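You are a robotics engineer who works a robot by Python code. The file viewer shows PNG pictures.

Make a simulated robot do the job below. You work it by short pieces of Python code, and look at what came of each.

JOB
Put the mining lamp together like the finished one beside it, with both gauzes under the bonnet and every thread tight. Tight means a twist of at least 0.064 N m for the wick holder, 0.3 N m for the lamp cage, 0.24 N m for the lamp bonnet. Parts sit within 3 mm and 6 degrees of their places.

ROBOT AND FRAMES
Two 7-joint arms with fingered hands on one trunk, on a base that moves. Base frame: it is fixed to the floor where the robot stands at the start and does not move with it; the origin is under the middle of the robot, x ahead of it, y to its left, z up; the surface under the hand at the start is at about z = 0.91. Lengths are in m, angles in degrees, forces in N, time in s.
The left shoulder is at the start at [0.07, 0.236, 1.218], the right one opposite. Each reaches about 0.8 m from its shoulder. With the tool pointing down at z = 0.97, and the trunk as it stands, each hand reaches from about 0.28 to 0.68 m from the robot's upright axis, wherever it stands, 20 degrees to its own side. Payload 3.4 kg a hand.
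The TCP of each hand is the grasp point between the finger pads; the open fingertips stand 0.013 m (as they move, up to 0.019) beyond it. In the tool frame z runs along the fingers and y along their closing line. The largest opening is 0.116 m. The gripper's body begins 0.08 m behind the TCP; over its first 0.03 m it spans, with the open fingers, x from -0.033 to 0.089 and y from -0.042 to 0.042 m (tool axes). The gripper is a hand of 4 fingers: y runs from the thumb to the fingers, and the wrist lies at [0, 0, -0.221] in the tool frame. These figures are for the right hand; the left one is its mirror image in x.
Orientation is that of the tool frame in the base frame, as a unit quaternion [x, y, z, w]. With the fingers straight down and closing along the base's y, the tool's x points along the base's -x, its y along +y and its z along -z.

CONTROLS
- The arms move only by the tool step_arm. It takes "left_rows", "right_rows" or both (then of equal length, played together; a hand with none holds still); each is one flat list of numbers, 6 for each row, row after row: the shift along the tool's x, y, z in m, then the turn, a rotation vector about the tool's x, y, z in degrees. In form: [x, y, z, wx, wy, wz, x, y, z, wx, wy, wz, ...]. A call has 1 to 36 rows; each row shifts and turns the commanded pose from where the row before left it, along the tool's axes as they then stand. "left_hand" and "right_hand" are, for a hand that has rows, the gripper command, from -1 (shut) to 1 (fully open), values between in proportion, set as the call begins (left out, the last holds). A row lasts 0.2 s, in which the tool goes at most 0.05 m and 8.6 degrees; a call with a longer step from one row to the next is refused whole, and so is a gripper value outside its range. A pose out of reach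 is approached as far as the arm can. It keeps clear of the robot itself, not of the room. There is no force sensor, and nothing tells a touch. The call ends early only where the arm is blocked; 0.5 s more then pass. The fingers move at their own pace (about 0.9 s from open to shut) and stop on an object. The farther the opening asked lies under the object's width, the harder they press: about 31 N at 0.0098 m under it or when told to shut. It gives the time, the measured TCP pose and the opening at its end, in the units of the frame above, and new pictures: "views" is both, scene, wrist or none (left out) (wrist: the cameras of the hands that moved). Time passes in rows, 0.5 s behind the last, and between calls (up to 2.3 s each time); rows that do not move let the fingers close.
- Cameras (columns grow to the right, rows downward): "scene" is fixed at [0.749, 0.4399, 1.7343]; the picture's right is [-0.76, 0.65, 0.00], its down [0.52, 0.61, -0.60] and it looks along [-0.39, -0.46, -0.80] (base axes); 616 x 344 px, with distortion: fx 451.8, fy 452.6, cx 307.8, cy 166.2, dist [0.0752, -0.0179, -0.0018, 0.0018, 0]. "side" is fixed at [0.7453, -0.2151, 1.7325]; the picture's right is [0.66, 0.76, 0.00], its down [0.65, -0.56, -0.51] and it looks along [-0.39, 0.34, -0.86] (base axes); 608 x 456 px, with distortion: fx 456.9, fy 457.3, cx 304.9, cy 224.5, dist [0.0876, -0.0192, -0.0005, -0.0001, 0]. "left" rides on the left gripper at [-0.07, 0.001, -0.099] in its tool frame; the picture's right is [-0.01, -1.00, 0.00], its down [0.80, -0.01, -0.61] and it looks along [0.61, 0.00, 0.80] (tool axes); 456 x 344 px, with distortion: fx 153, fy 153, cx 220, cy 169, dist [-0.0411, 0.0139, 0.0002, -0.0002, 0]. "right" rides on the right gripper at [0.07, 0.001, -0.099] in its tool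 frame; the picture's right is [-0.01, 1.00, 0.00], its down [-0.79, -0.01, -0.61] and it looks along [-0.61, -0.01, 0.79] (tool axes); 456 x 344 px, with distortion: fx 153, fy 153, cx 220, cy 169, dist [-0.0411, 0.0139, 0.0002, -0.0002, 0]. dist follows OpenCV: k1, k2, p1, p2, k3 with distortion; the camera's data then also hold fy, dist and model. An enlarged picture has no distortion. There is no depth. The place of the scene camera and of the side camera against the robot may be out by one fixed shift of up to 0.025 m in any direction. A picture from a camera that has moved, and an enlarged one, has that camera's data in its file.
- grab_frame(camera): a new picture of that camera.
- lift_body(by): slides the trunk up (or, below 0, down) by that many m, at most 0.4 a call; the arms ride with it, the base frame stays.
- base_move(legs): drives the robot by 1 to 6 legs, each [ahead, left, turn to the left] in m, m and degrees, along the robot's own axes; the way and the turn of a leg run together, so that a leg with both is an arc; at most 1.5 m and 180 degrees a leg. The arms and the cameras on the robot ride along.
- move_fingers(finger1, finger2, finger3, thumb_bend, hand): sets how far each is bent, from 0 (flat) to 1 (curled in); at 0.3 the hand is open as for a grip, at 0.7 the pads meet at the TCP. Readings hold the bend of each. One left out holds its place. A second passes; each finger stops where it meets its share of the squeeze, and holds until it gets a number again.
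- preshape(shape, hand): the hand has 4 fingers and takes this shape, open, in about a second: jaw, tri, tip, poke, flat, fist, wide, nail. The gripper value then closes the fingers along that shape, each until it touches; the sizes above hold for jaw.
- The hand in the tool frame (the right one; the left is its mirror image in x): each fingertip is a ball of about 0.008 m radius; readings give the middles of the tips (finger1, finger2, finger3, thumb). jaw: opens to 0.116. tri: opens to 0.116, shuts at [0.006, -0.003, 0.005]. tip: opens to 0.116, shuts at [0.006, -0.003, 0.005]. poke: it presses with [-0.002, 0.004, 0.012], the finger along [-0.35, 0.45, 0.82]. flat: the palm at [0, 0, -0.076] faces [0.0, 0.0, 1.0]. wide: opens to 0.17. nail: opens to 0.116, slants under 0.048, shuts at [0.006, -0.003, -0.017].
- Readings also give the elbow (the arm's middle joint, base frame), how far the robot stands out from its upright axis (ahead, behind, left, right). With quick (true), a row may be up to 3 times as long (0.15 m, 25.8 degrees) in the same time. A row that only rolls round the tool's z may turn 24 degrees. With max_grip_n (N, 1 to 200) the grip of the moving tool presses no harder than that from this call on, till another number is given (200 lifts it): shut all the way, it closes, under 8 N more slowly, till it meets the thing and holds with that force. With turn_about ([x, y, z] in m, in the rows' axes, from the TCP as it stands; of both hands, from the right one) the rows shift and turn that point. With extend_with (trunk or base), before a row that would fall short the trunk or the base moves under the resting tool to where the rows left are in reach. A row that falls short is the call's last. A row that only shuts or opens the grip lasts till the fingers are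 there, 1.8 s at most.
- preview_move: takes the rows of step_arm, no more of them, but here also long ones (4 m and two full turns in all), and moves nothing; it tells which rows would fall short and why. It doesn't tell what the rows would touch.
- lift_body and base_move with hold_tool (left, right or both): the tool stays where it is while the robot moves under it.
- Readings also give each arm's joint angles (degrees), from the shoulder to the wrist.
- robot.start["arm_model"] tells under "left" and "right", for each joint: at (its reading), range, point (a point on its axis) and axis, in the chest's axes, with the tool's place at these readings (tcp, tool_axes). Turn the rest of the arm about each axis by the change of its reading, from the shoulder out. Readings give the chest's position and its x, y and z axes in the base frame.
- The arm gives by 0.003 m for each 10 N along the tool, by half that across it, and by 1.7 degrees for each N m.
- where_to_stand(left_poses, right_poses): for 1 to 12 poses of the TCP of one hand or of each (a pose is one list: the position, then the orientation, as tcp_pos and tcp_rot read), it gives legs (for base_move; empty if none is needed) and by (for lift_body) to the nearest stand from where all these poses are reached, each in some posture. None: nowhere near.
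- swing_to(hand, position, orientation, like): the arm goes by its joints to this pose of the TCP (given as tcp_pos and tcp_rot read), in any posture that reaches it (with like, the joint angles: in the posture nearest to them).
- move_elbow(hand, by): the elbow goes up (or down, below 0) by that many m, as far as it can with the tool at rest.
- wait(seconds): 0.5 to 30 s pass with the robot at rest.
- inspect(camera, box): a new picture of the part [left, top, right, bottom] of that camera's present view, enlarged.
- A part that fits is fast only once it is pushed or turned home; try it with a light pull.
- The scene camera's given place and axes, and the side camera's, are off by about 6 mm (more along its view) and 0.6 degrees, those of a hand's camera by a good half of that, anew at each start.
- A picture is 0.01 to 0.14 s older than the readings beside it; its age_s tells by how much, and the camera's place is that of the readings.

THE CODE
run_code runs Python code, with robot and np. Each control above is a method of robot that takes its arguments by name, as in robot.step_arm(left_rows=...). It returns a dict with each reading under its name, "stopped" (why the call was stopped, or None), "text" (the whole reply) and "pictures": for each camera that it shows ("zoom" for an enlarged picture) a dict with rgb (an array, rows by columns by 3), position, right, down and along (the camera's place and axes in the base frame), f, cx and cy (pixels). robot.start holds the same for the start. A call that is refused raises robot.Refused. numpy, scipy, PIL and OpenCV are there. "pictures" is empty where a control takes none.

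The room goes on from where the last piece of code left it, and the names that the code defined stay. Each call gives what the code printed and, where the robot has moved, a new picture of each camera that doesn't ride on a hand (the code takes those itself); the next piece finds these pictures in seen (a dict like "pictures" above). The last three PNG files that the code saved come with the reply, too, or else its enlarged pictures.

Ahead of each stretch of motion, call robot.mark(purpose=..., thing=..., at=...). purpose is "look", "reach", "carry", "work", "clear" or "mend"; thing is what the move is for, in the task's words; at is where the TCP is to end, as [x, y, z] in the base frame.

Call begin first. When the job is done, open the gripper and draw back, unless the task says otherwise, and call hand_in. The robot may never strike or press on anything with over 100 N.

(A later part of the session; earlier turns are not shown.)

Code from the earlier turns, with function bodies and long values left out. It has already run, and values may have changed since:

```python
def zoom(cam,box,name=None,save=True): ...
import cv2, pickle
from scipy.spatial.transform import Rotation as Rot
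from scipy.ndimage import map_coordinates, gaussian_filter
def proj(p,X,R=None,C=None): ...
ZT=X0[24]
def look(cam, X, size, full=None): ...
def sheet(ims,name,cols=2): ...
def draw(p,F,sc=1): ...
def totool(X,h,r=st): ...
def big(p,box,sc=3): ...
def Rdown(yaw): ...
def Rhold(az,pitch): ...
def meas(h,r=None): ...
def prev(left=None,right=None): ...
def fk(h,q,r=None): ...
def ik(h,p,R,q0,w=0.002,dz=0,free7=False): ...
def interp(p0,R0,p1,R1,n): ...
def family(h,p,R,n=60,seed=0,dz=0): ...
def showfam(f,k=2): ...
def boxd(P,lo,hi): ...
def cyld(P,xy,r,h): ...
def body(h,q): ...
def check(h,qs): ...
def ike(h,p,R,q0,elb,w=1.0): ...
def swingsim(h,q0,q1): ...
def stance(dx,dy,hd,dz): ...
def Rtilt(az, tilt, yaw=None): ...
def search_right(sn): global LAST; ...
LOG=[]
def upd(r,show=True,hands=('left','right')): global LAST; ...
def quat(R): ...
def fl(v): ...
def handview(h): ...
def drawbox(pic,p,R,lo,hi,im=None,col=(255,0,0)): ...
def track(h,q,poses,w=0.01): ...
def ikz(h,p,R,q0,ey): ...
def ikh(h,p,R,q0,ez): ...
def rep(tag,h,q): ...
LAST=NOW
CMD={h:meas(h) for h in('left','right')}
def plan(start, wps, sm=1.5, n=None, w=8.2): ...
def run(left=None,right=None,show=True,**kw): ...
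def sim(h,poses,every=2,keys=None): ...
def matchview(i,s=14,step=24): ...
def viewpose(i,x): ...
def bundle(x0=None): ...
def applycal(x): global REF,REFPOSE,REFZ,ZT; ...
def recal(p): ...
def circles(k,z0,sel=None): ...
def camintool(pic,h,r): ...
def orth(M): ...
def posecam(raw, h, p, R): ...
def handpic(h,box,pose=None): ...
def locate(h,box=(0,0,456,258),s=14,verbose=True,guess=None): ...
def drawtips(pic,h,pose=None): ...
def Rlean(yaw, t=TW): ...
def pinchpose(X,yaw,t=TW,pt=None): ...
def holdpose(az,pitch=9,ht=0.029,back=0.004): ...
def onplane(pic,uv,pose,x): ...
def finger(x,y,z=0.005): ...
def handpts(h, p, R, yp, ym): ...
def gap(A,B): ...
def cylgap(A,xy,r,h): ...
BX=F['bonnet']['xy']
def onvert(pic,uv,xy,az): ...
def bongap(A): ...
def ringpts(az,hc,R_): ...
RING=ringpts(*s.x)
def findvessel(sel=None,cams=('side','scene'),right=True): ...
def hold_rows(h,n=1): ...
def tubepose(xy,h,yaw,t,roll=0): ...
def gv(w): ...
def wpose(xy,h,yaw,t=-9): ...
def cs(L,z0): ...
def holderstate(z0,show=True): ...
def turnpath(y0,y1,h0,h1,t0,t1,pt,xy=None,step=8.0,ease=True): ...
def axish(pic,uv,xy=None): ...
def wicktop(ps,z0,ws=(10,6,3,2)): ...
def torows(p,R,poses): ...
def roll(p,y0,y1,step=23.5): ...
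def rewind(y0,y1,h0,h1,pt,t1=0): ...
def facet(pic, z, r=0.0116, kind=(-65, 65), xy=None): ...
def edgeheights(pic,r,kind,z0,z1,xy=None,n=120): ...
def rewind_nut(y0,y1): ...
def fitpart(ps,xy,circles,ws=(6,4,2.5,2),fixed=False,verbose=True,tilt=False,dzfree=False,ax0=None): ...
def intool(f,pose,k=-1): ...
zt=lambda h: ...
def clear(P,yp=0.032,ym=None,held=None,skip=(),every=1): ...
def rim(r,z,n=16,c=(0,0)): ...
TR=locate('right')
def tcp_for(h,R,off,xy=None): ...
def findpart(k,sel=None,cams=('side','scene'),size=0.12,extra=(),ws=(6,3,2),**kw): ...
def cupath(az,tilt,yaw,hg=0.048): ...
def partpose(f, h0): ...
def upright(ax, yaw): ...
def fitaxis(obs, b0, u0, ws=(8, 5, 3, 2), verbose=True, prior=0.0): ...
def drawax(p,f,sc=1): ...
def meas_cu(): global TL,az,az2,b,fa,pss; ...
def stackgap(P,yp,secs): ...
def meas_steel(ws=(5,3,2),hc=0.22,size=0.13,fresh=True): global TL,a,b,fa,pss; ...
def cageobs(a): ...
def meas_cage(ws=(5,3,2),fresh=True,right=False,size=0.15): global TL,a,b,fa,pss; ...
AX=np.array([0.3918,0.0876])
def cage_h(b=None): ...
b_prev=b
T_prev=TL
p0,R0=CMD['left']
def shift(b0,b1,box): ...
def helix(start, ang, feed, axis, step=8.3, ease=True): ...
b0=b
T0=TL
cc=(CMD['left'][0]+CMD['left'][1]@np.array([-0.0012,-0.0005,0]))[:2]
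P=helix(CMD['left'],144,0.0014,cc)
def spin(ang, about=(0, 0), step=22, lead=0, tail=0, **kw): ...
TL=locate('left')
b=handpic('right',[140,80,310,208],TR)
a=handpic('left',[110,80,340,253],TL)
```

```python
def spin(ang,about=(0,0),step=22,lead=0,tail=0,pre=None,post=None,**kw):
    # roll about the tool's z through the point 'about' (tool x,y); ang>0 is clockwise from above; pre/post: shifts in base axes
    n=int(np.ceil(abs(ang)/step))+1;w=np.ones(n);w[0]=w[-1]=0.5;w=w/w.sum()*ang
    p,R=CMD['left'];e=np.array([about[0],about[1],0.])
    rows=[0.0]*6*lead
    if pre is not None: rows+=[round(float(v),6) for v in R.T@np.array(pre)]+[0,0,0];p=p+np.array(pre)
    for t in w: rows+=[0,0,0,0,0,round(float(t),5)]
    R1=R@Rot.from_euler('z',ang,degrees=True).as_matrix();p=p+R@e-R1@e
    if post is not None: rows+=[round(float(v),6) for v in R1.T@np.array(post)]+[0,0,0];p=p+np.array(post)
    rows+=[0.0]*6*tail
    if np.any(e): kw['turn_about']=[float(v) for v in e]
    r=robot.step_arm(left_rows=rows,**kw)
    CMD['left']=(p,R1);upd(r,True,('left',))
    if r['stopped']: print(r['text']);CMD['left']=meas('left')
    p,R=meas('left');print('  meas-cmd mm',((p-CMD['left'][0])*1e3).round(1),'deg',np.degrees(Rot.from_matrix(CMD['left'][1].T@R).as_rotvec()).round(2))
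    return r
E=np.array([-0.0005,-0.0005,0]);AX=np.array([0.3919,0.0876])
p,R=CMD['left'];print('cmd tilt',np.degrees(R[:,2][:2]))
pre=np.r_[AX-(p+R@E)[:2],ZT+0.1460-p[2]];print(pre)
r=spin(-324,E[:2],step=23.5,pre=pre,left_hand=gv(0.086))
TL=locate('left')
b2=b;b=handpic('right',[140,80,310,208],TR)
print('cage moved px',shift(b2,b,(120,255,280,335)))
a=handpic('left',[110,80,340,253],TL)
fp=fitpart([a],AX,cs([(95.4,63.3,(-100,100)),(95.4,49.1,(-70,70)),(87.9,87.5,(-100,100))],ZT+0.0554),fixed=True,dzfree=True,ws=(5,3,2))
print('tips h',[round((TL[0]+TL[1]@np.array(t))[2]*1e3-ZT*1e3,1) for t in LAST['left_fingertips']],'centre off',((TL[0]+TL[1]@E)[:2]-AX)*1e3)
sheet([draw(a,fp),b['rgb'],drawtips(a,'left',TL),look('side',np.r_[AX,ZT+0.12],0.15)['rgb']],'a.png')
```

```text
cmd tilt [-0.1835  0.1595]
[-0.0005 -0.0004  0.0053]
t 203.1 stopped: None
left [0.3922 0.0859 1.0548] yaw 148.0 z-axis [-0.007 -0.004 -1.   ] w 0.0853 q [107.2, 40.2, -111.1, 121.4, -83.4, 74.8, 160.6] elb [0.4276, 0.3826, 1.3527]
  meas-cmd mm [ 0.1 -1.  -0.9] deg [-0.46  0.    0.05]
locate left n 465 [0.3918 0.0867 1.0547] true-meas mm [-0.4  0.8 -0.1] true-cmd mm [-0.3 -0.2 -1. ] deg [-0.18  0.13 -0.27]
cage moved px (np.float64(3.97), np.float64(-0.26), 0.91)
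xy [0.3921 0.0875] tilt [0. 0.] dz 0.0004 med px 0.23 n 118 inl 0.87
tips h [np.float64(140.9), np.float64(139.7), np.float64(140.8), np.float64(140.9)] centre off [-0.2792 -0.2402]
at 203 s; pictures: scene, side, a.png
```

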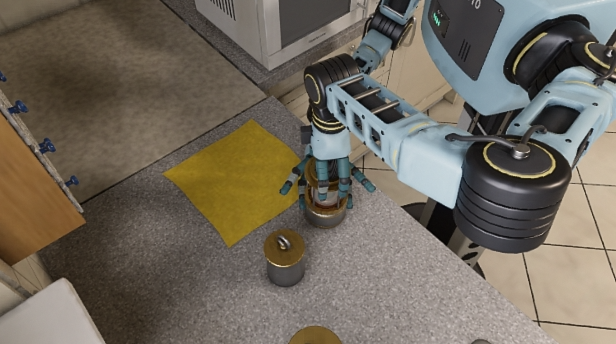

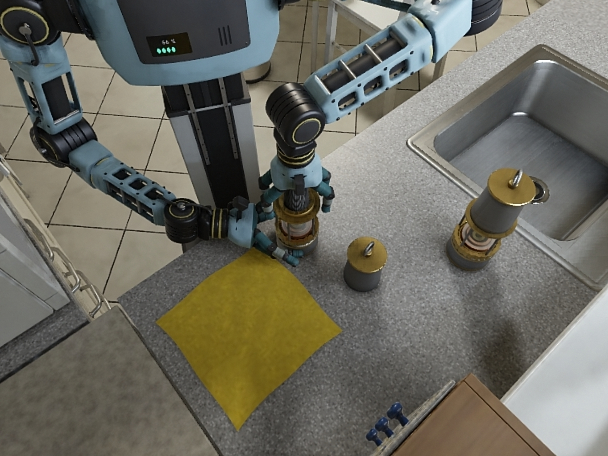

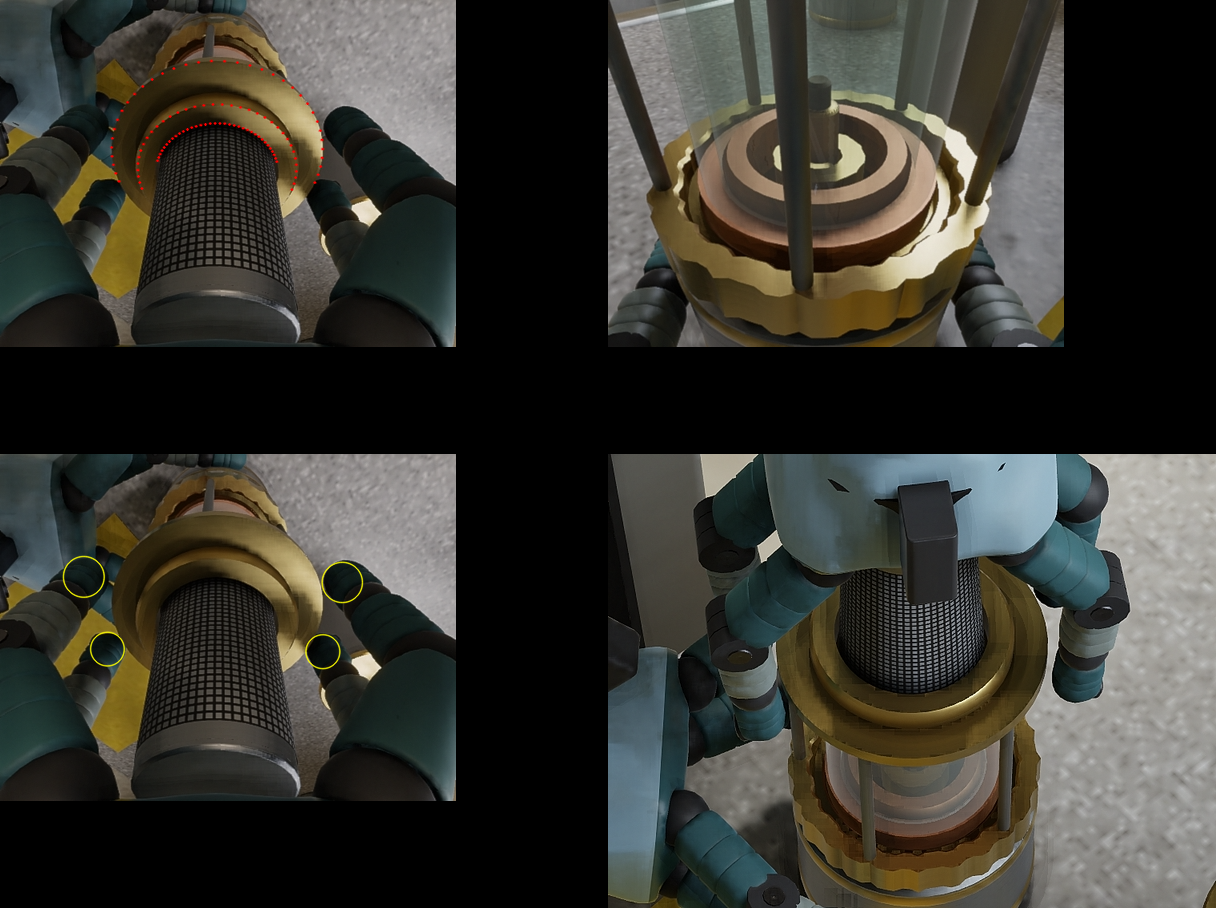

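```python
T0=TL;b0=b
r=spin(324,E[:2],step=20,lead=2,pre=[0,0,-0.0017],left_hand=gv(0.064),max_grip_n=12)
TL=locate('left')
b=handpic('right',[140,80,310,208],TR)
print('wick shift',shift(b0,b,(215,130,262,185)),'TCP moved',(TL[0]-T0[0])*1e3,LAST['left_fingertips'])
a=handpic('left',[110,80,340,253],TL)
fp=fitpart([a],AX,cs([(95.4,63.3,(-100,100)),(95.4,49.1,(-70,70)),(87.9,87.5,(-100,100))],ZT+0.0538),fixed=True,dzfree=True,ws=(5,3,2))
c=handpic('right',[90,0,360,204],TR)
sheet([draw(a,fp),b['rgb'],c['rgb'],look('side',np.r_[AX,ZT+0.10],0.15)['rgb']],'a.png')
```

```text
t 208.1 stopped: None
left [0.3922 0.087  1.0529] yaw -176.1 z-axis [-0.004 -0.002 -1.   ] w 0.0745 q [98.8, 42.0, -103.6, 121.5, -88.3, 79.9, -162.7] elb [0.4322, 0.3838, 1.3251]
  meas-cmd mm [-0.2 -0.1 -1.1] deg [-0.28 -0.06  0.1 ]
locate left n 382 [0.3923 0.0867 1.0533] true-meas mm [ 0.1 -0.3  0.4] true-cmd mm [-0.2 -0.4 -0.7] deg [-0.23 -0.04 -0.07]
wick shift (np.float64(-0.13), np.float64(-0.04), 1.0) TCP moved [ 0.4831  0.0543 -1.4025] [[-0.0198, 0.0449, 0.0046], [0.019, 0.0438, 0.005], [0.0191, -0.0447, 0.0044], [-0.0194, -0.0445, 0.0058]]
xy [0.3921 0.0875] tilt [0. 0.] dz 0.0005 med px 0.23 n 124 inl 0.96
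at 208 s; pictures: scene, side, a.png
```

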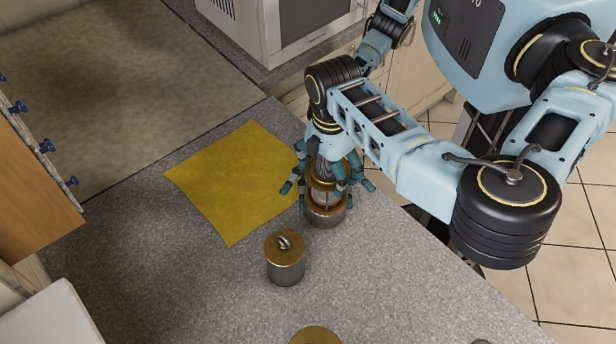

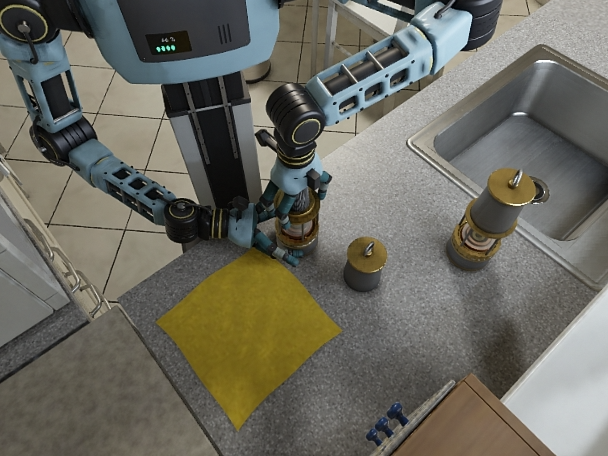

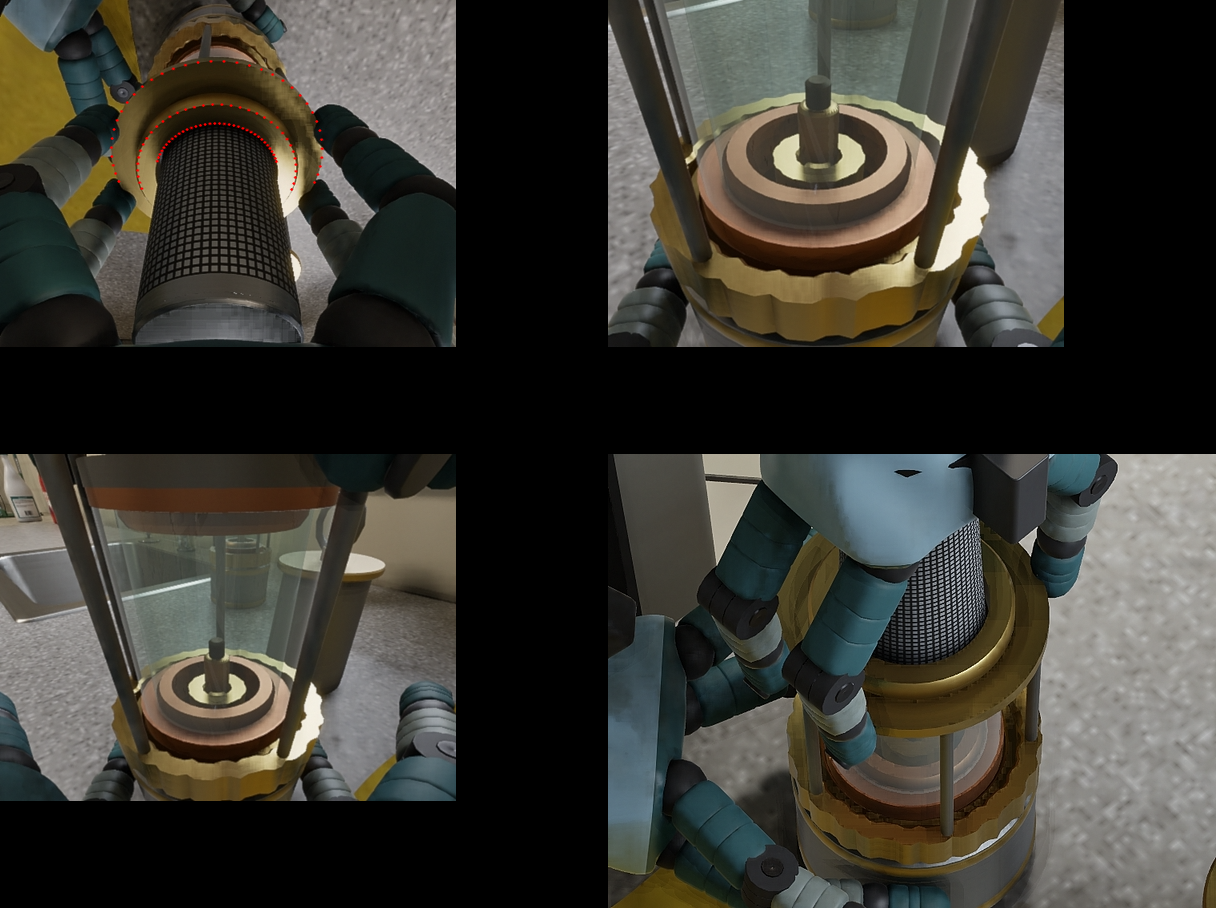

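```python
c1=handpic('right',[110,0,230,90],TR);c2=handpic('right',[220,0,340,90],TR)
print(TR, c1['position'][2]-ZT)
for pic in (c1,c2):
    print([axish(pic,(u,0)) for u in (100,228,350)])
d=zoom('right',[130,0,310,136])
sheet([c1['rgb'],c2['rgb'],d['rgb'],look('side',np.r_[AX,ZT+0.06],0.08)['rgb']],'a.png')
FX=np.array([0.640,0.333])
s1=look('side',np.r_[FX,ZT+0.06],0.11);s2=look('side',np.r_[AX,ZT+0.06],0.11)
sheet([s1['rgb'],s2['rgb']],'b.png')
```

```text
(array([0.3906, 0.0842, 0.9587]), array([[ 0.096 ,  0.7659,  0.6358],
       [ 0.1172, -0.643 ,  0.7569],
       [ 0.9885,  0.0018, -0.1515]])) 0.13148352310645417
[(np.float64(135.29952665496924), np.float64(29.862659843794432)), (np.float64(135.58155085890422), np.float64(18.022922864631806)), (np.float64(135.71407403222025), np.float64(5.666843115490848))]
[(np.float64(135.64413752599202), np.float64(11.630576918675438)), (np.float64(135.3770872819955), np.float64(24.272576585866688)), (np.float64(135.0157616483263), np.float64(35.065614369167264))]
at 208 s; pictures: a.png, b.png
```

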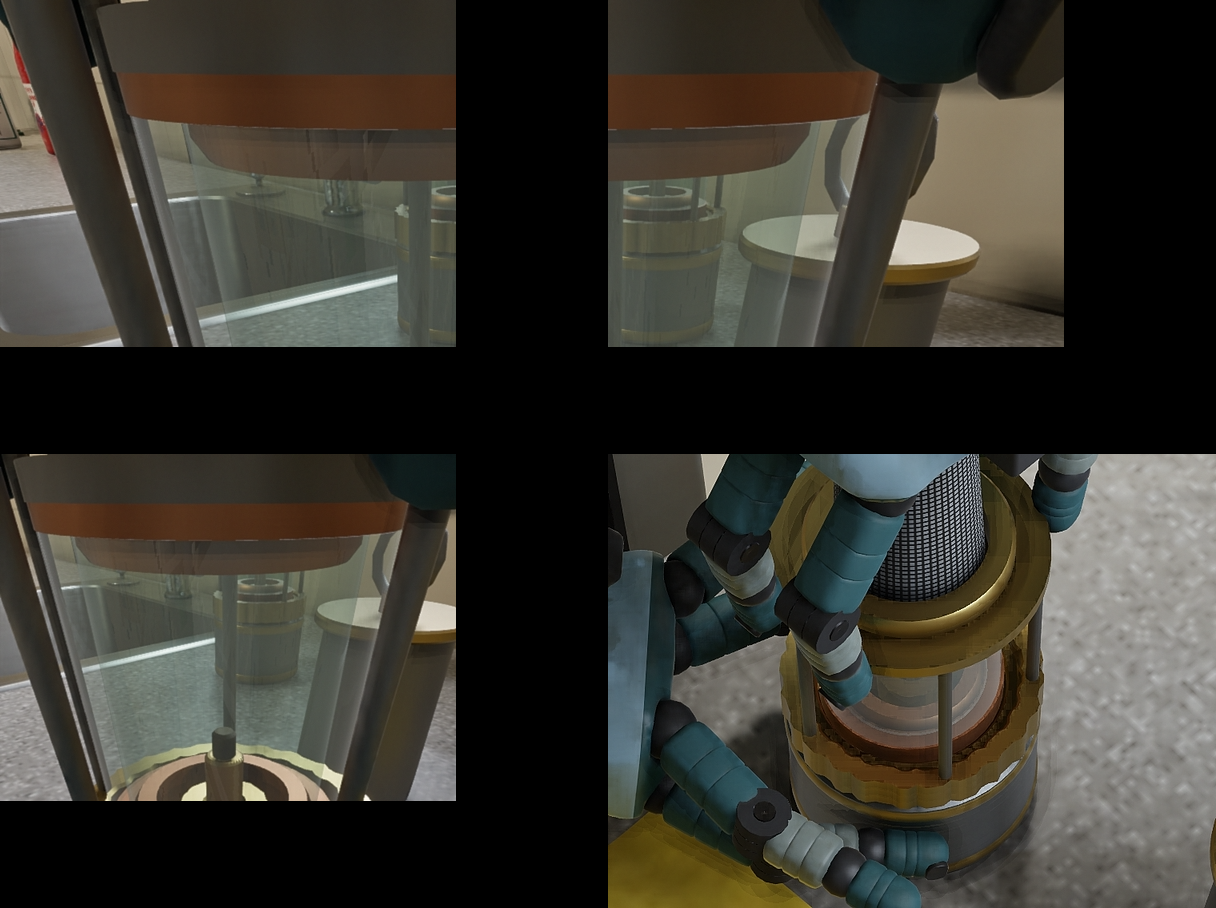

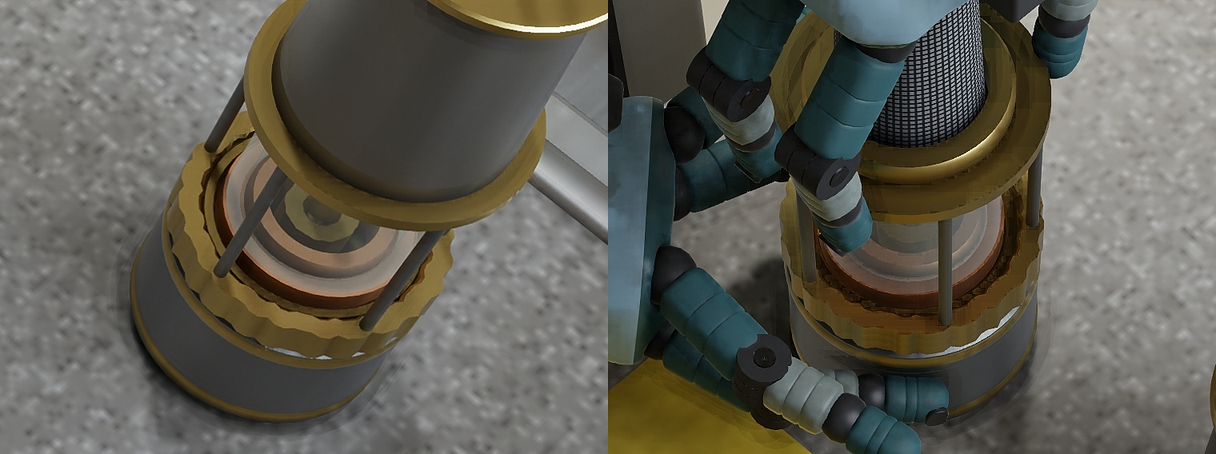

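```python
r=spin(-324,E[:2],step=23.5,left_hand=gv(0.086))
TL=locate('left');T0=TL
print('tips h',[round((TL[0]+TL[1]@np.array(t))[2]*1e3-ZT*1e3,1) for t in LAST['left_fingertips']],'centre off',((TL[0]+TL[1]@E)[:2]-AX)*1e3)
assert abs(TL[0][2]-ZT-0.0045-0.1397)<0.0018 and np.linalg.norm((TL[0]+TL[1]@E)[:2]-AX)<0.0015
b0=handpic('right',[140,80,310,208],TR)
r=spin(288,E[:2],step=18,lead=2,pre=[0,0,-0.0013],left_hand=gv(0.064),max_grip_n=12)
def cage_state():
    global TL,a,b,fp
    TL=locate('left')
    b=handpic('right',[140,80,310,208],TR)
    print('wick shift',shift(b0,b,(215,130,262,185)),'TCP moved',(TL[0]-T0[0])*1e3,LAST['left_fingertips'])
    a=handpic('left',[110,80,340,253],TL)
    fp=fitpart([a],AX,cs([(95.4,63.3,(-100,100)),(95.4,49.1,(-70,70)),(87.9,87.5,(-100,100))],ZT+0.053),fixed=True,dzfree=True,ws=(5,3,2))
    print('cage bottom h',53+fp['dz']*1e3)
    c=handpic('right',[90,0,360,204],TR)
    sheet([b0['rgb'],b['rgb'],c['rgb'],draw(a,fp)],'a.png')
cage_state()
```

```text
t 211.7 stopped: None
left [0.3923 0.086  1.0543] yaw 148.0 z-axis [-0.007 -0.002 -1.   ] w 0.0855 q [105.9, 40.5, -110.2, 121.5, -84.3, 75.3, 160.9] elb [0.4303, 0.383, 1.3496]
  meas-cmd mm [ 0.2 -0.9  0.3] deg [-0.35 -0.03  0.05]
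locate left n 456 [0.3913 0.0864 1.0533] true-meas mm [-1.   0.4 -1. ] true-cmd mm [-0.7 -0.6 -0.7] deg [-0.22  0.13 -0.14]
tips h [np.float64(139.6), np.float64(138.5), np.float64(138.6), np.float64(138.7)] centre off [-0.7338 -0.5587]
t 216.8 stopped: None
left [0.3915 0.0871 1.0518] yaw -140.1 z-axis [-0.004 -0.006 -1.   ] w 0.0736 q [100.2, 41.9, -104.9, 121.7, -87.7, 78.8, -127.0] elb [0.4344, 0.3843, 1.33]
  meas-cmd mm [-1.1 -0.4 -0.9] deg [-0.34 -0.36  0.12]
locate left n 301 [0.3921 0.0869 1.0521] true-meas mm [ 0.6 -0.2  0.3] true-cmd mm [-0.5 -0.7 -0.7] deg [-0.41  0.04 -0.21]
wick shift (np.float64(0.17), np.float64(0.26), 0.99) TCP moved [ 0.7876  0.5113 -1.267 ] [[-0.0197, 0.0447, 0.0048], [0.0189, 0.0448, 0.0051], [0.0194, -0.0452, 0.0045], [-0.0179, -0.0449, 0.004]]
xy [0.392  0.0876] tilt [0. 0.] dz 0.0003 med px 0.23 n 128 inl 0.96
cage bottom h 53.29456326688265
at 217 s; pictures: scene, side, a.png
```

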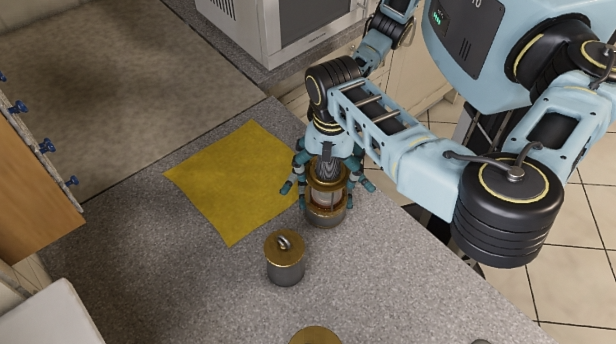

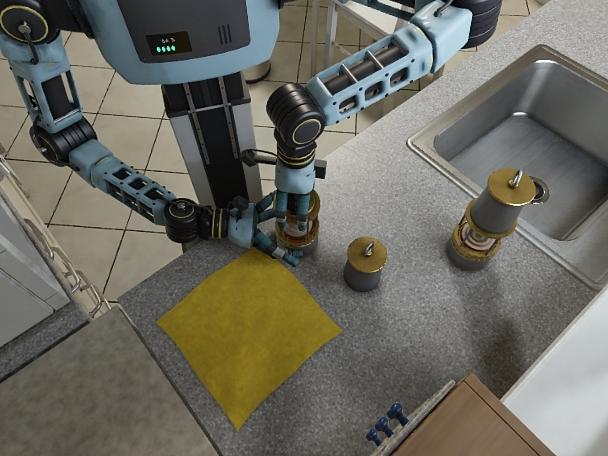

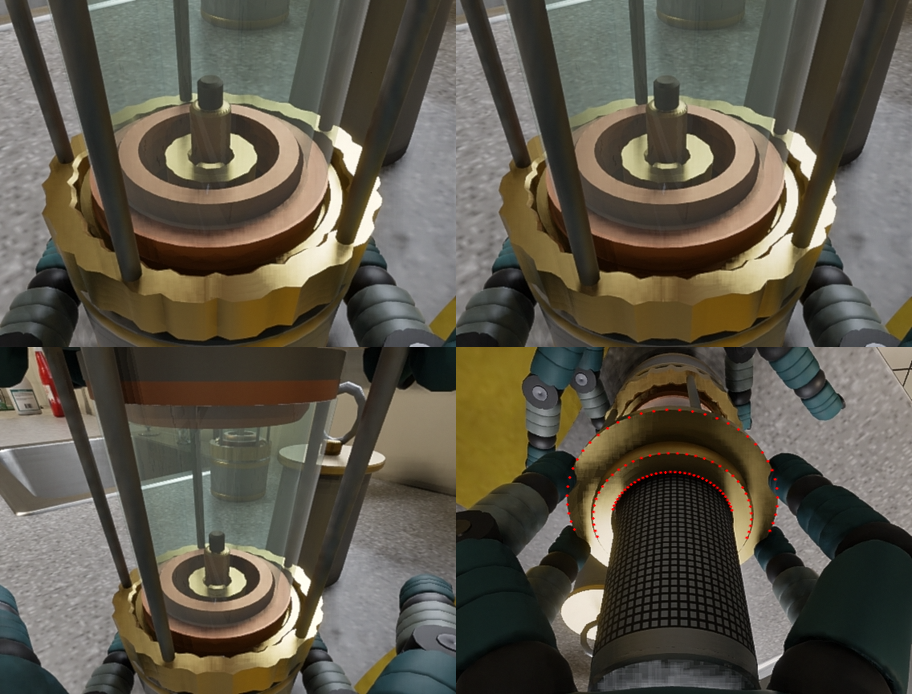

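```python
r=spin(-288,E[:2],step=23.5,lead=1,left_hand=gv(0.086))
TL=locate('left');T0=TL
print('tips h',[round((TL[0]+TL[1]@np.array(t))[2]*1e3-ZT*1e3,1) for t in LAST['left_fingertips']],'centre off',((TL[0]+TL[1]@E)[:2]-AX)*1e3)
assert abs(TL[0][2]-ZT-0.0045-0.1385)<0.0018 and np.linalg.norm((TL[0]+TL[1]@E)[:2]-AX)<0.0015
b0=handpic('right',[140,80,310,208],TR)
def pillars(pic,hs=(0.075,0.085,0.095,0.105),r=0.0398):
    # azimuth (mod 72) of the cage's pillars from their edges in the right camera
    g=gaussian_filter(pic['rgb'].astype(float).mean(2),0.7);best=[]
    A=np.arange(0,72,0.1)
    for a0 in A:
        s=0;n=0
        for k in range(5):
            t=np.radians(a0+72*k);c=AX+r*np.array([np.cos(t),np.sin(t)])
            v=c-pic['position'][:2]
            if (c-AX)@v>0.0003: continue
            nrm=np.array([-v[1],v[0]])/np.linalg.norm(v)
            for sg in(-1,1):
                hh=np.linspace(0.072,0.11,25)
                P1=np.c_[np.tile(c+sg*nrm*0.0019,(25,1)),ZT+hh];P2=np.c_[np.tile(c+sg*nrm*0.0026,(25,1)),ZT+hh]
                u1=proj(pic,P1);u2=proj(pic,P2)
                s+=np.mean(map_coordinates(g,[u2[:,1],u2[:,0]],order=1,mode='nearest')-map_coordinates(g,[u1[:,1],u1[:,0]],order=1,mode='nearest'));n+=1
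        best.append(s/max(n,1))
    return round(A[int(np.argmax(best))],1),round(max(best),1)
c0=handpic('right',[90,0,360,204],TR);print('pillars',pillars(c0))
r=spin(180,E[:2],step=15,lead=3,pre=[0,0,-0.0009],left_hand=gv(0.064),max_grip_n=6)
cage_state();print('pillars',pillars(handpic('right',[90,0,360,204],TR)))
```

```text
t 221.0 stopped: None
left [0.3911 0.0869 1.0523] yaw 148.1 z-axis [-0.008 -0.006 -1.   ] w 0.086 q [106.2, 40.4, -110.8, 121.5, -84.3, 74.9, 161.0] elb [0.4272, 0.3807, 1.3504]
  meas-cmd mm [-1.  -0.  -0.4] deg [-0.57  0.04 -0.06]
locate left n 434 [0.3913 0.0869 1.0521] true-meas mm [ 0.2  0.  -0.2] true-cmd mm [-0.8  0.  -0.7] deg [-0.25  0.12 -0.17]
tips h [np.float64(137.0), np.float64(138.0), np.float64(136.1), np.float64(138.9)] centre off [-0.7522  0.0325]
pillars (np.float64(62.6), np.float64(39.3))
t 225.6 stopped: None
left [0.3913 0.0875 1.0515] yaw -31.4 z-axis [-0.013 -0.001 -1.   ] w 0.075 q [103.1, 41.2, -107.6, 121.4, -85.5, 77.2, -18.5] elb [0.4321, 0.3833, 1.3388]
  meas-cmd mm [-0.4 -0.8 -0.3] deg [ 0.45  0.36 -0.56]
locate left n 306 [0.3914 0.0883 1.0508] true-meas mm [ 0.1  0.8 -0.7] true-cmd mm [-0.4  0.  -1. ] deg [-0.19  0.59  0.55]
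wick shift (np.float64(-1.41), np.float64(4.32), 0.96) TCP moved [ 0.0468  1.3738 -1.2551] [[-0.0187, 0.0452, 0.0047], [0.0185, 0.0457, 0.0048], [0.0191, -0.0455, 0.005], [-0.02, -0.0458, 0.0058]]
xy [0.3907 0.0871] tilt [0. 0.] dz -0.0002 med px 0.23 n 116 inl 0.89
cage bottom h 52.77671214274013
pillars (np.float64(33.8), np.float64(36.8))
at 226 s; pictures: scene, side, a.png
```

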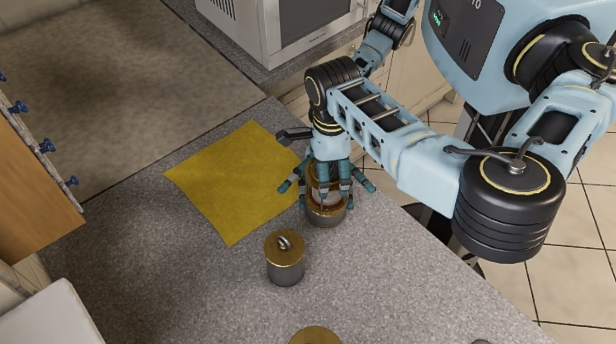

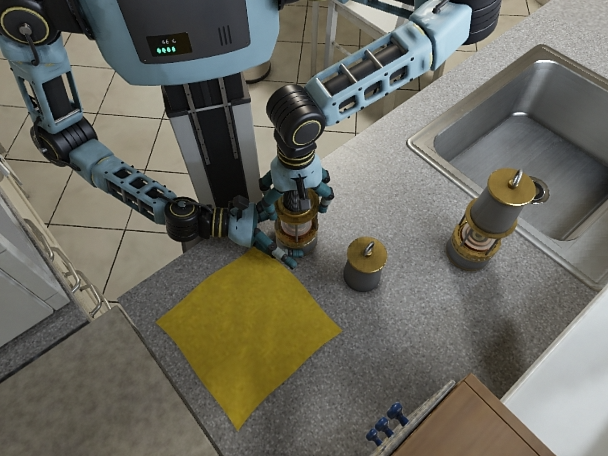

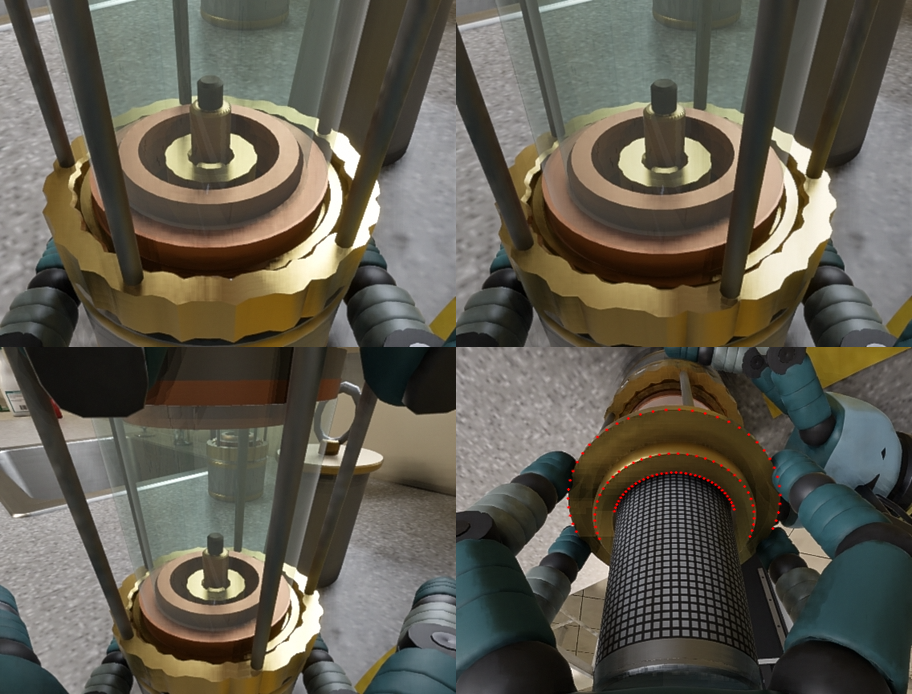

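```python
for l in LOG[-4:]: print(l['time'],l['right_fingertips'],l['right_bend'],l['right_tcp_pos'],l['right_tcp_rot'])
TR1=locate('right');print('right moved mm',(TR1[0]-TR[0])*1e3,'deg',np.degrees(Rot.from_matrix(TR1[1]@TR[1].T).as_rotvec()))
w0=cv2.resize(b0['rgb'][110:210,140:280],None,fx=4,fy=4,interpolation=cv2.INTER_CUBIC);w1=cv2.resize(b['rgb'][110:210,140:280],None,fx=4,fy=4,interpolation=cv2.INTER_CUBIC)
c=zoom('right',[100,100,356,293])
sheet([w0,w1,c['rgb'],look('side',np.r_[AX,ZT+0.05],0.13)['rgb']],'a.png')
ps=[look(c_,np.r_[AX,0.94],0.13) for c_ in ('side','scene')]
f=fitpart(ps,AX,circles('vessel',ZT,(3,)),fixed=True,ws=(6,3,2))
sheet([draw(p,f) for p in ps],'b.png')
```

```text
211.7 [[0.0183, 0.0841, -0.005], [-0.0191, 0.0458, 0.0101], [-0.0187, -0.0488, 0.0085], [0.0187, -0.0916, -0.0106]] [0.1, 0.43, 0.41, 0.05] [0.3915, 0.0835, 0.9597] [0.688, 0.321, 0.592, -0.273]
216.8 [[0.0183, 0.0841, -0.005], [-0.0191, 0.0458, 0.0101], [-0.0187, -0.0488, 0.0085], [0.0187, -0.0916, -0.0106]] [0.1, 0.43, 0.41, 0.05] [0.3915, 0.0836, 0.9597] [0.688, 0.32, 0.592, -0.273]
221.0 [[0.0183, 0.0841, -0.005], [-0.0191, 0.0458, 0.0101], [-0.0187, -0.0488, 0.0085], [0.0187, -0.0916, -0.0106]] [0.1, 0.43, 0.41, 0.05] [0.3915, 0.0836, 0.9597] [0.688, 0.32, 0.592, -0.273]
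225.6 [[0.0189, 0.0914, -0.0101], [-0.0191, 0.0458, 0.0101], [-0.0191, -0.05, 0.0092], [0.0187, -0.0916, -0.0106]] [0.01, 0.43, 0.41, 0.05] [0.3911, 0.0847, 0.9605] [0.69, 0.315, 0.593, -0.27]
locate right n 691 [0.3908 0.085  0.9587] true-meas mm [-0.3  0.3 -1.8] true-cmd mm [ 0.3  0.9 -0.1] deg [ 0.07  0.1  -0.79]
right moved mm [ 0.2224  0.8005 -0.0674] deg [ 0.1029 -0.0149 -0.8078]
xy [0.3909 0.0872] tilt [0. 0.] dz 0.0000 med px 0.51 n 56 inl 0.75
at 226 s; pictures: a.png, b.png
```

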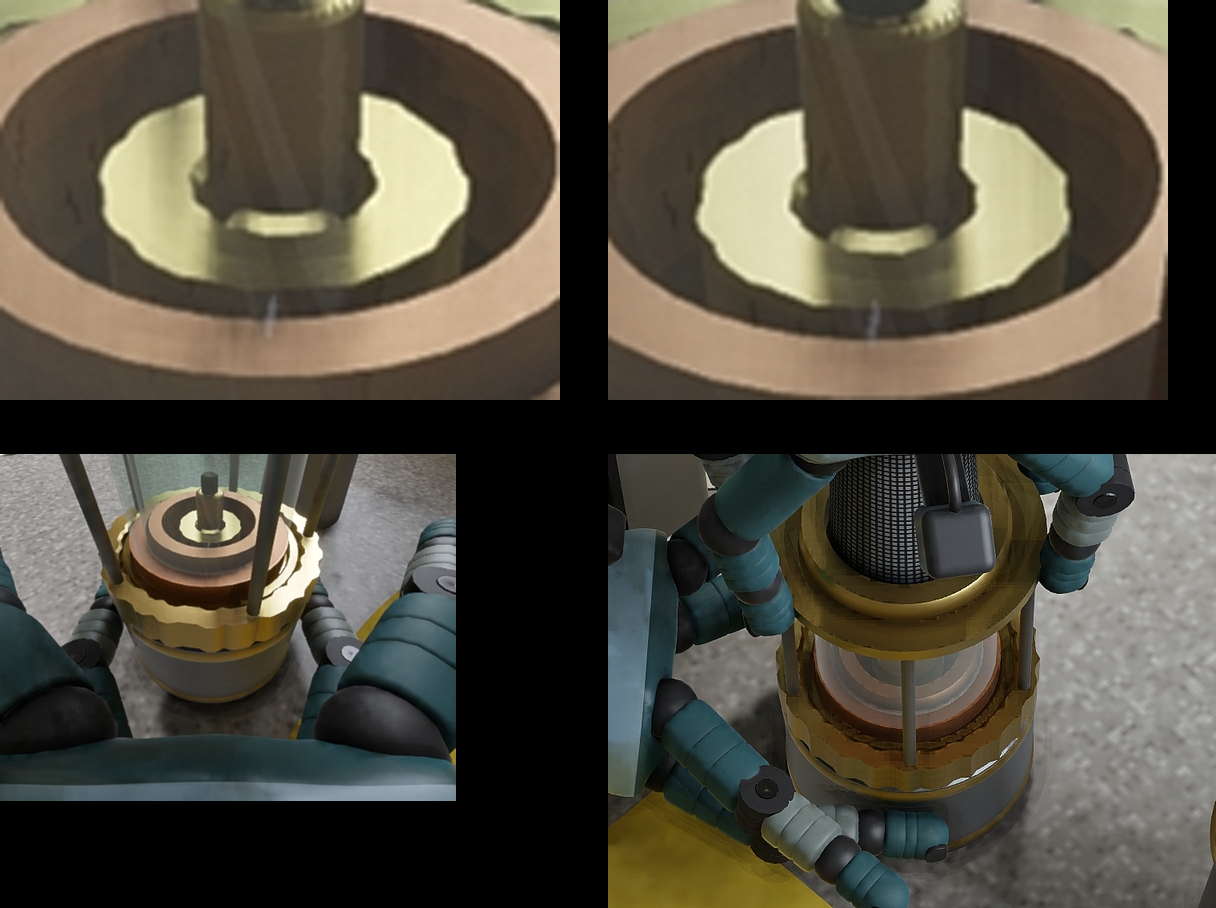

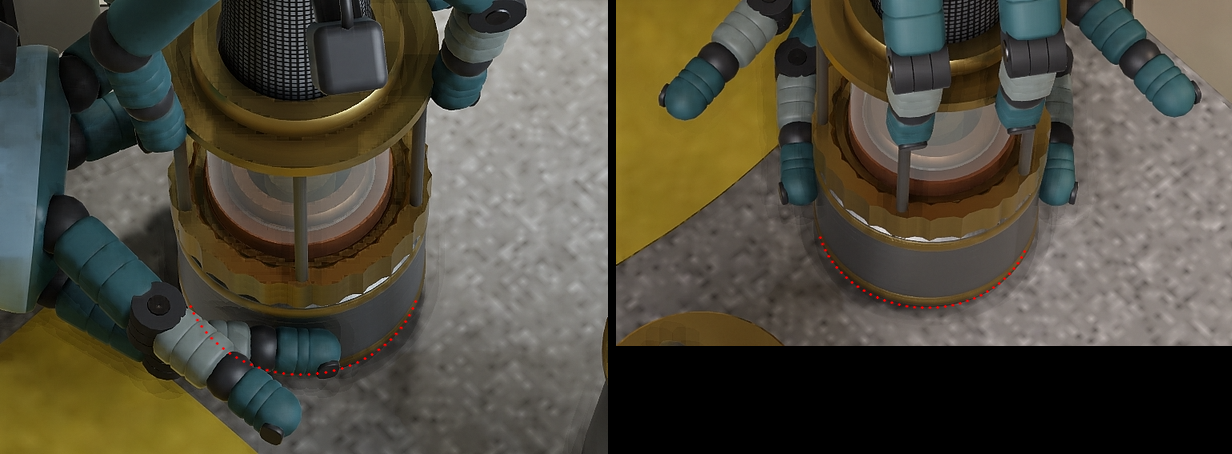

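```python
def knurl(pic,xy,h=0.0722,show=False):
    g=gaussian_filter(pic['rgb'].astype(float).mean(2),0.6)
    th=np.radians(np.arange(0,360,2.));rs=np.linspace(0.0085,0.0145,61);out=[]
    for t in th:
        X=np.c_[xy[0]+rs*np.cos(t),xy[1]+rs*np.sin(t),np.full(len(rs),ZT+h)];uv=proj(pic,X)
        I=map_coordinates(g,[uv[:,1],uv[:,0]],order=1);d=-np.gradient(I);j=d[2:-2].argmax()+2
        out.append((rs[j]+(rs[1]-rs[0])*0.5*(d[j-1]-d[j+1])/(d[j-1]-2*d[j]+d[j+1]+1e-9),d[j]))
    out=np.array(out);ok=(out[:,1]>3)&(abs((np.degrees(th)-50+180)%360-180)>42)
    res={}
    for n in (10,12,14,16):
        M=np.c_[np.ones(len(th)),np.cos(th),np.sin(th),np.cos(2*th),np.sin(2*th),np.cos(n*th),np.sin(n*th)][ok]
        c=np.linalg.lstsq(M,out[ok,0],rcond=None)[0];res[n]=(round(np.hypot(c[5],c[6])*1e3,3),round(np.degrees(np.arctan2(c[6],c[5]))/n,1))
    return res,ok.sum()
print(knurl(b0,AX))
b=handpic('right',[140,80,310,208],TR1)
print(knurl(b,np.array([0.3908,0.0872])))
print('pillars',pillars(handpic('right',[90,0,360,204],TR1)))
```

```text
({10: (np.float64(0.066), np.float64(-15.0)), 12: (np.float64(0.118), np.float64(11.0)), 14: (np.float64(0.018), np.float64(4.6)), 16: (np.float64(0.02), np.float64(3.9))}, np.int64(124))
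({10: (np.float64(0.068), np.float64(9.1)), 12: (np.float64(0.114), np.float64(0.4)), 14: (np.float64(0.024), np.float64(-0.0)), 16: (np.float64(0.012), np.float64(-2.8))}, np.int64(126))
pillars (np.float64(32.2), np.float64(33.9))
at 226 s; pictures: 1497_zoom.png, 1498_zoom.png
```

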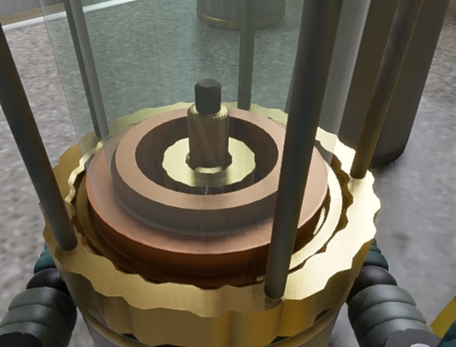

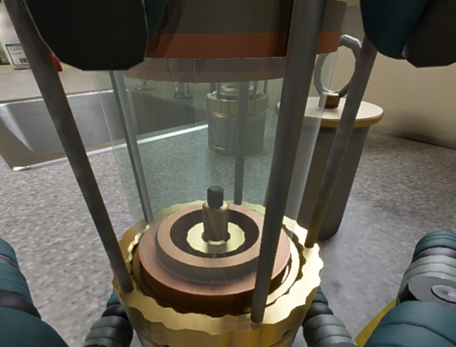

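```python
b0=b;T0=TL
r=spin(9,E[:2],step=4.5,lead=1,pre=[-0.0007,-0.0003,-0.002],left_hand=gv(0.062),max_grip_n=14)
TL=locate('left');TR1=locate('right')
print('right twist deg',np.degrees(Rot.from_matrix(TR1[1]@TR[1].T).as_rotvec()),(TR1[0]-TR[0])*1e3)
a=handpic('left',[110,80,340,253],TL)
fp=fitpart([a],AX,cs([(95.4,63.3,(-100,100)),(95.4,49.1,(-70,70)),(87.9,87.5,(-100,100))],ZT+0.053),fixed=True,dzfree=True,ws=(5,3,2))
b=handpic('right',[140,80,310,208],TR1)
print(knurl(b,fp['xy'])[0][12]);c=handpic('right',[90,0,360,204],TR1);print('pillars',pillars(c),LAST['left_fingertips'],LAST['right_fingertips'])
sheet([b0['rgb'],b['rgb'],c['rgb'],draw(a,fp)],'a.png')
```

```text
t 227.3 stopped: None
left [0.3902 0.0879 1.0513] yaw -40.1 z-axis [-0.012  0.002 -1.   ] w 0.0734 q [102.7, 41.3, -107.4, 121.4, -85.8, 77.5, -27.3] elb [0.4281, 0.383, 1.3373]
  meas-cmd mm [-1.  -0.1  1.5] deg [ 0.35  0.36 -0.87]
locate left n 277 [0.3907 0.0885 1.0505] true-meas mm [ 0.5  0.6 -0.8] true-cmd mm [-0.4  0.5  0.6] deg [-0.    0.53  0.78]
locate right n 667 [0.3901 0.0849 0.9588] true-meas mm [ 1.2 -0.9 -0.2] true-cmd mm [-0.4  0.8  0. ] deg [ 0.11  0.13 -0.46]
right twist deg [ 0.1459  0.0094 -0.4789] [-0.5081  0.7176  0.0393]
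xy [0.3899 0.0875] tilt [0. 0.] dz -0.0004 med px 0.23 n 114 inl 0.92
(np.float64(0.228), np.float64(-8.9))
pillars (np.float64(21.4), np.float64(25.0)) [[-0.0192, 0.0443, 0.0043], [0.0184, 0.0443, 0.0044], [0.0191, -0.0455, 0.005], [-0.0201, -0.0453, 0.0039]] [[0.0196, 0.0924, -0.0106], [-0.0191, 0.0458, 0.0101], [-0.0191, -0.05, 0.0092], [0.0187, -0.0916, -0.0106]]
at 227 s; pictures: scene, side, a.png
```

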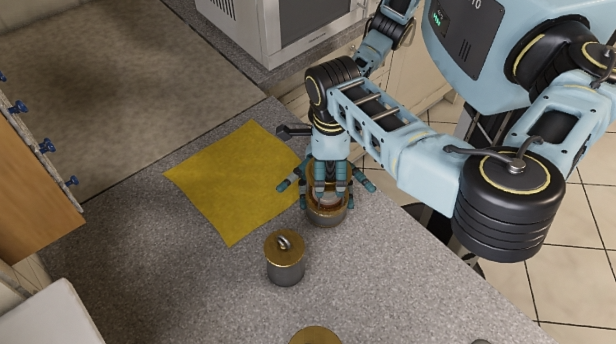

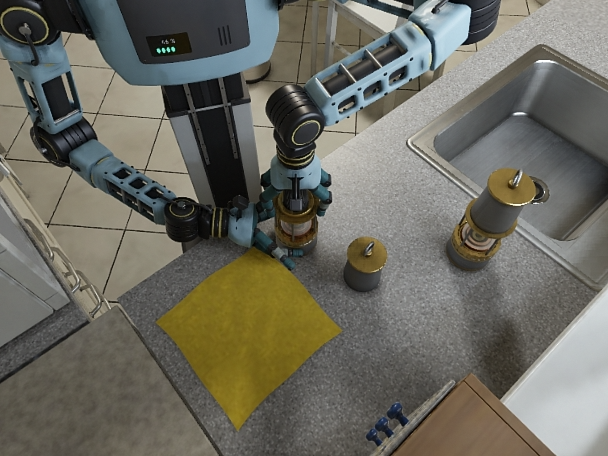

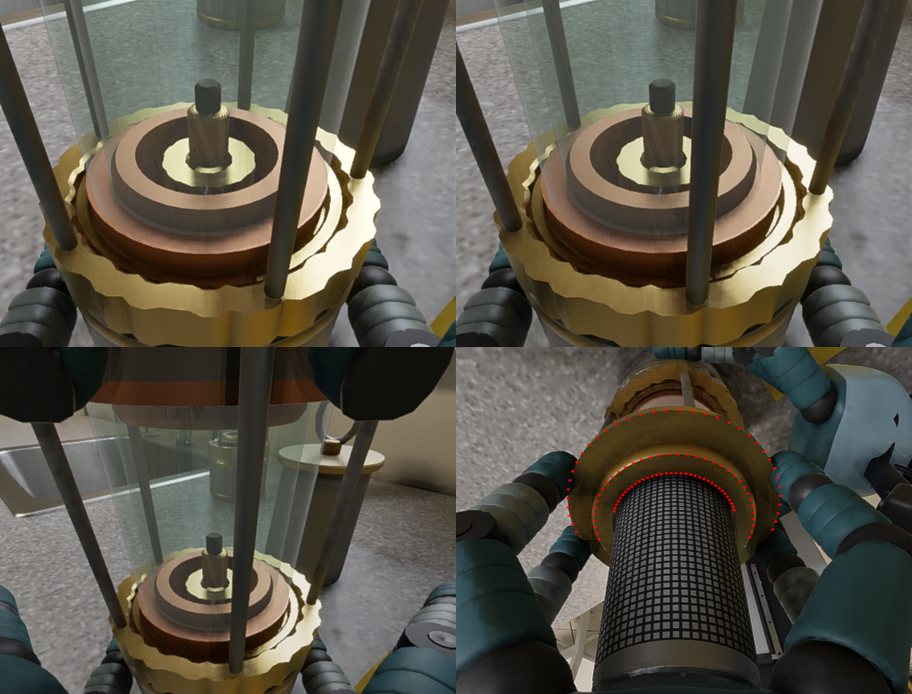

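```python
import linecache
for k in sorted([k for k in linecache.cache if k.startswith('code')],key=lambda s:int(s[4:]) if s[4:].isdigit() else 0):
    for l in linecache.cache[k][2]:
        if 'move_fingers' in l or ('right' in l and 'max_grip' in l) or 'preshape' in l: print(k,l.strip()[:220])
ps,f=findpart('bonnet',size=0.17)
print(BX, RING.mean(0), RING[:,2].max()-ZT)
sheet([draw(p,f) for p in ps]+[p['rgb'] for p in ps],'a.png')
```

```text
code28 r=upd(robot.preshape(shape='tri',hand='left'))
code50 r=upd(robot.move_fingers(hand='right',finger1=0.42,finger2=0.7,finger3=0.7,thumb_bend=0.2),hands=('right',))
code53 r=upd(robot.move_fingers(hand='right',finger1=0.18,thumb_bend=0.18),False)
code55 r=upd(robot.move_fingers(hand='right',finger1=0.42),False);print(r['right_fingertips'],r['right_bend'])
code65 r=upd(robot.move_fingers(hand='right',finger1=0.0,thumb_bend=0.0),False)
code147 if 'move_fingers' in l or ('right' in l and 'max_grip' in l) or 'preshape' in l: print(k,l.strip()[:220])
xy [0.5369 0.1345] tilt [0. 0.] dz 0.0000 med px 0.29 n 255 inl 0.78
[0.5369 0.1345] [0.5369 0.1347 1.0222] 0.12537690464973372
at 227 s; pictures: a.png
```

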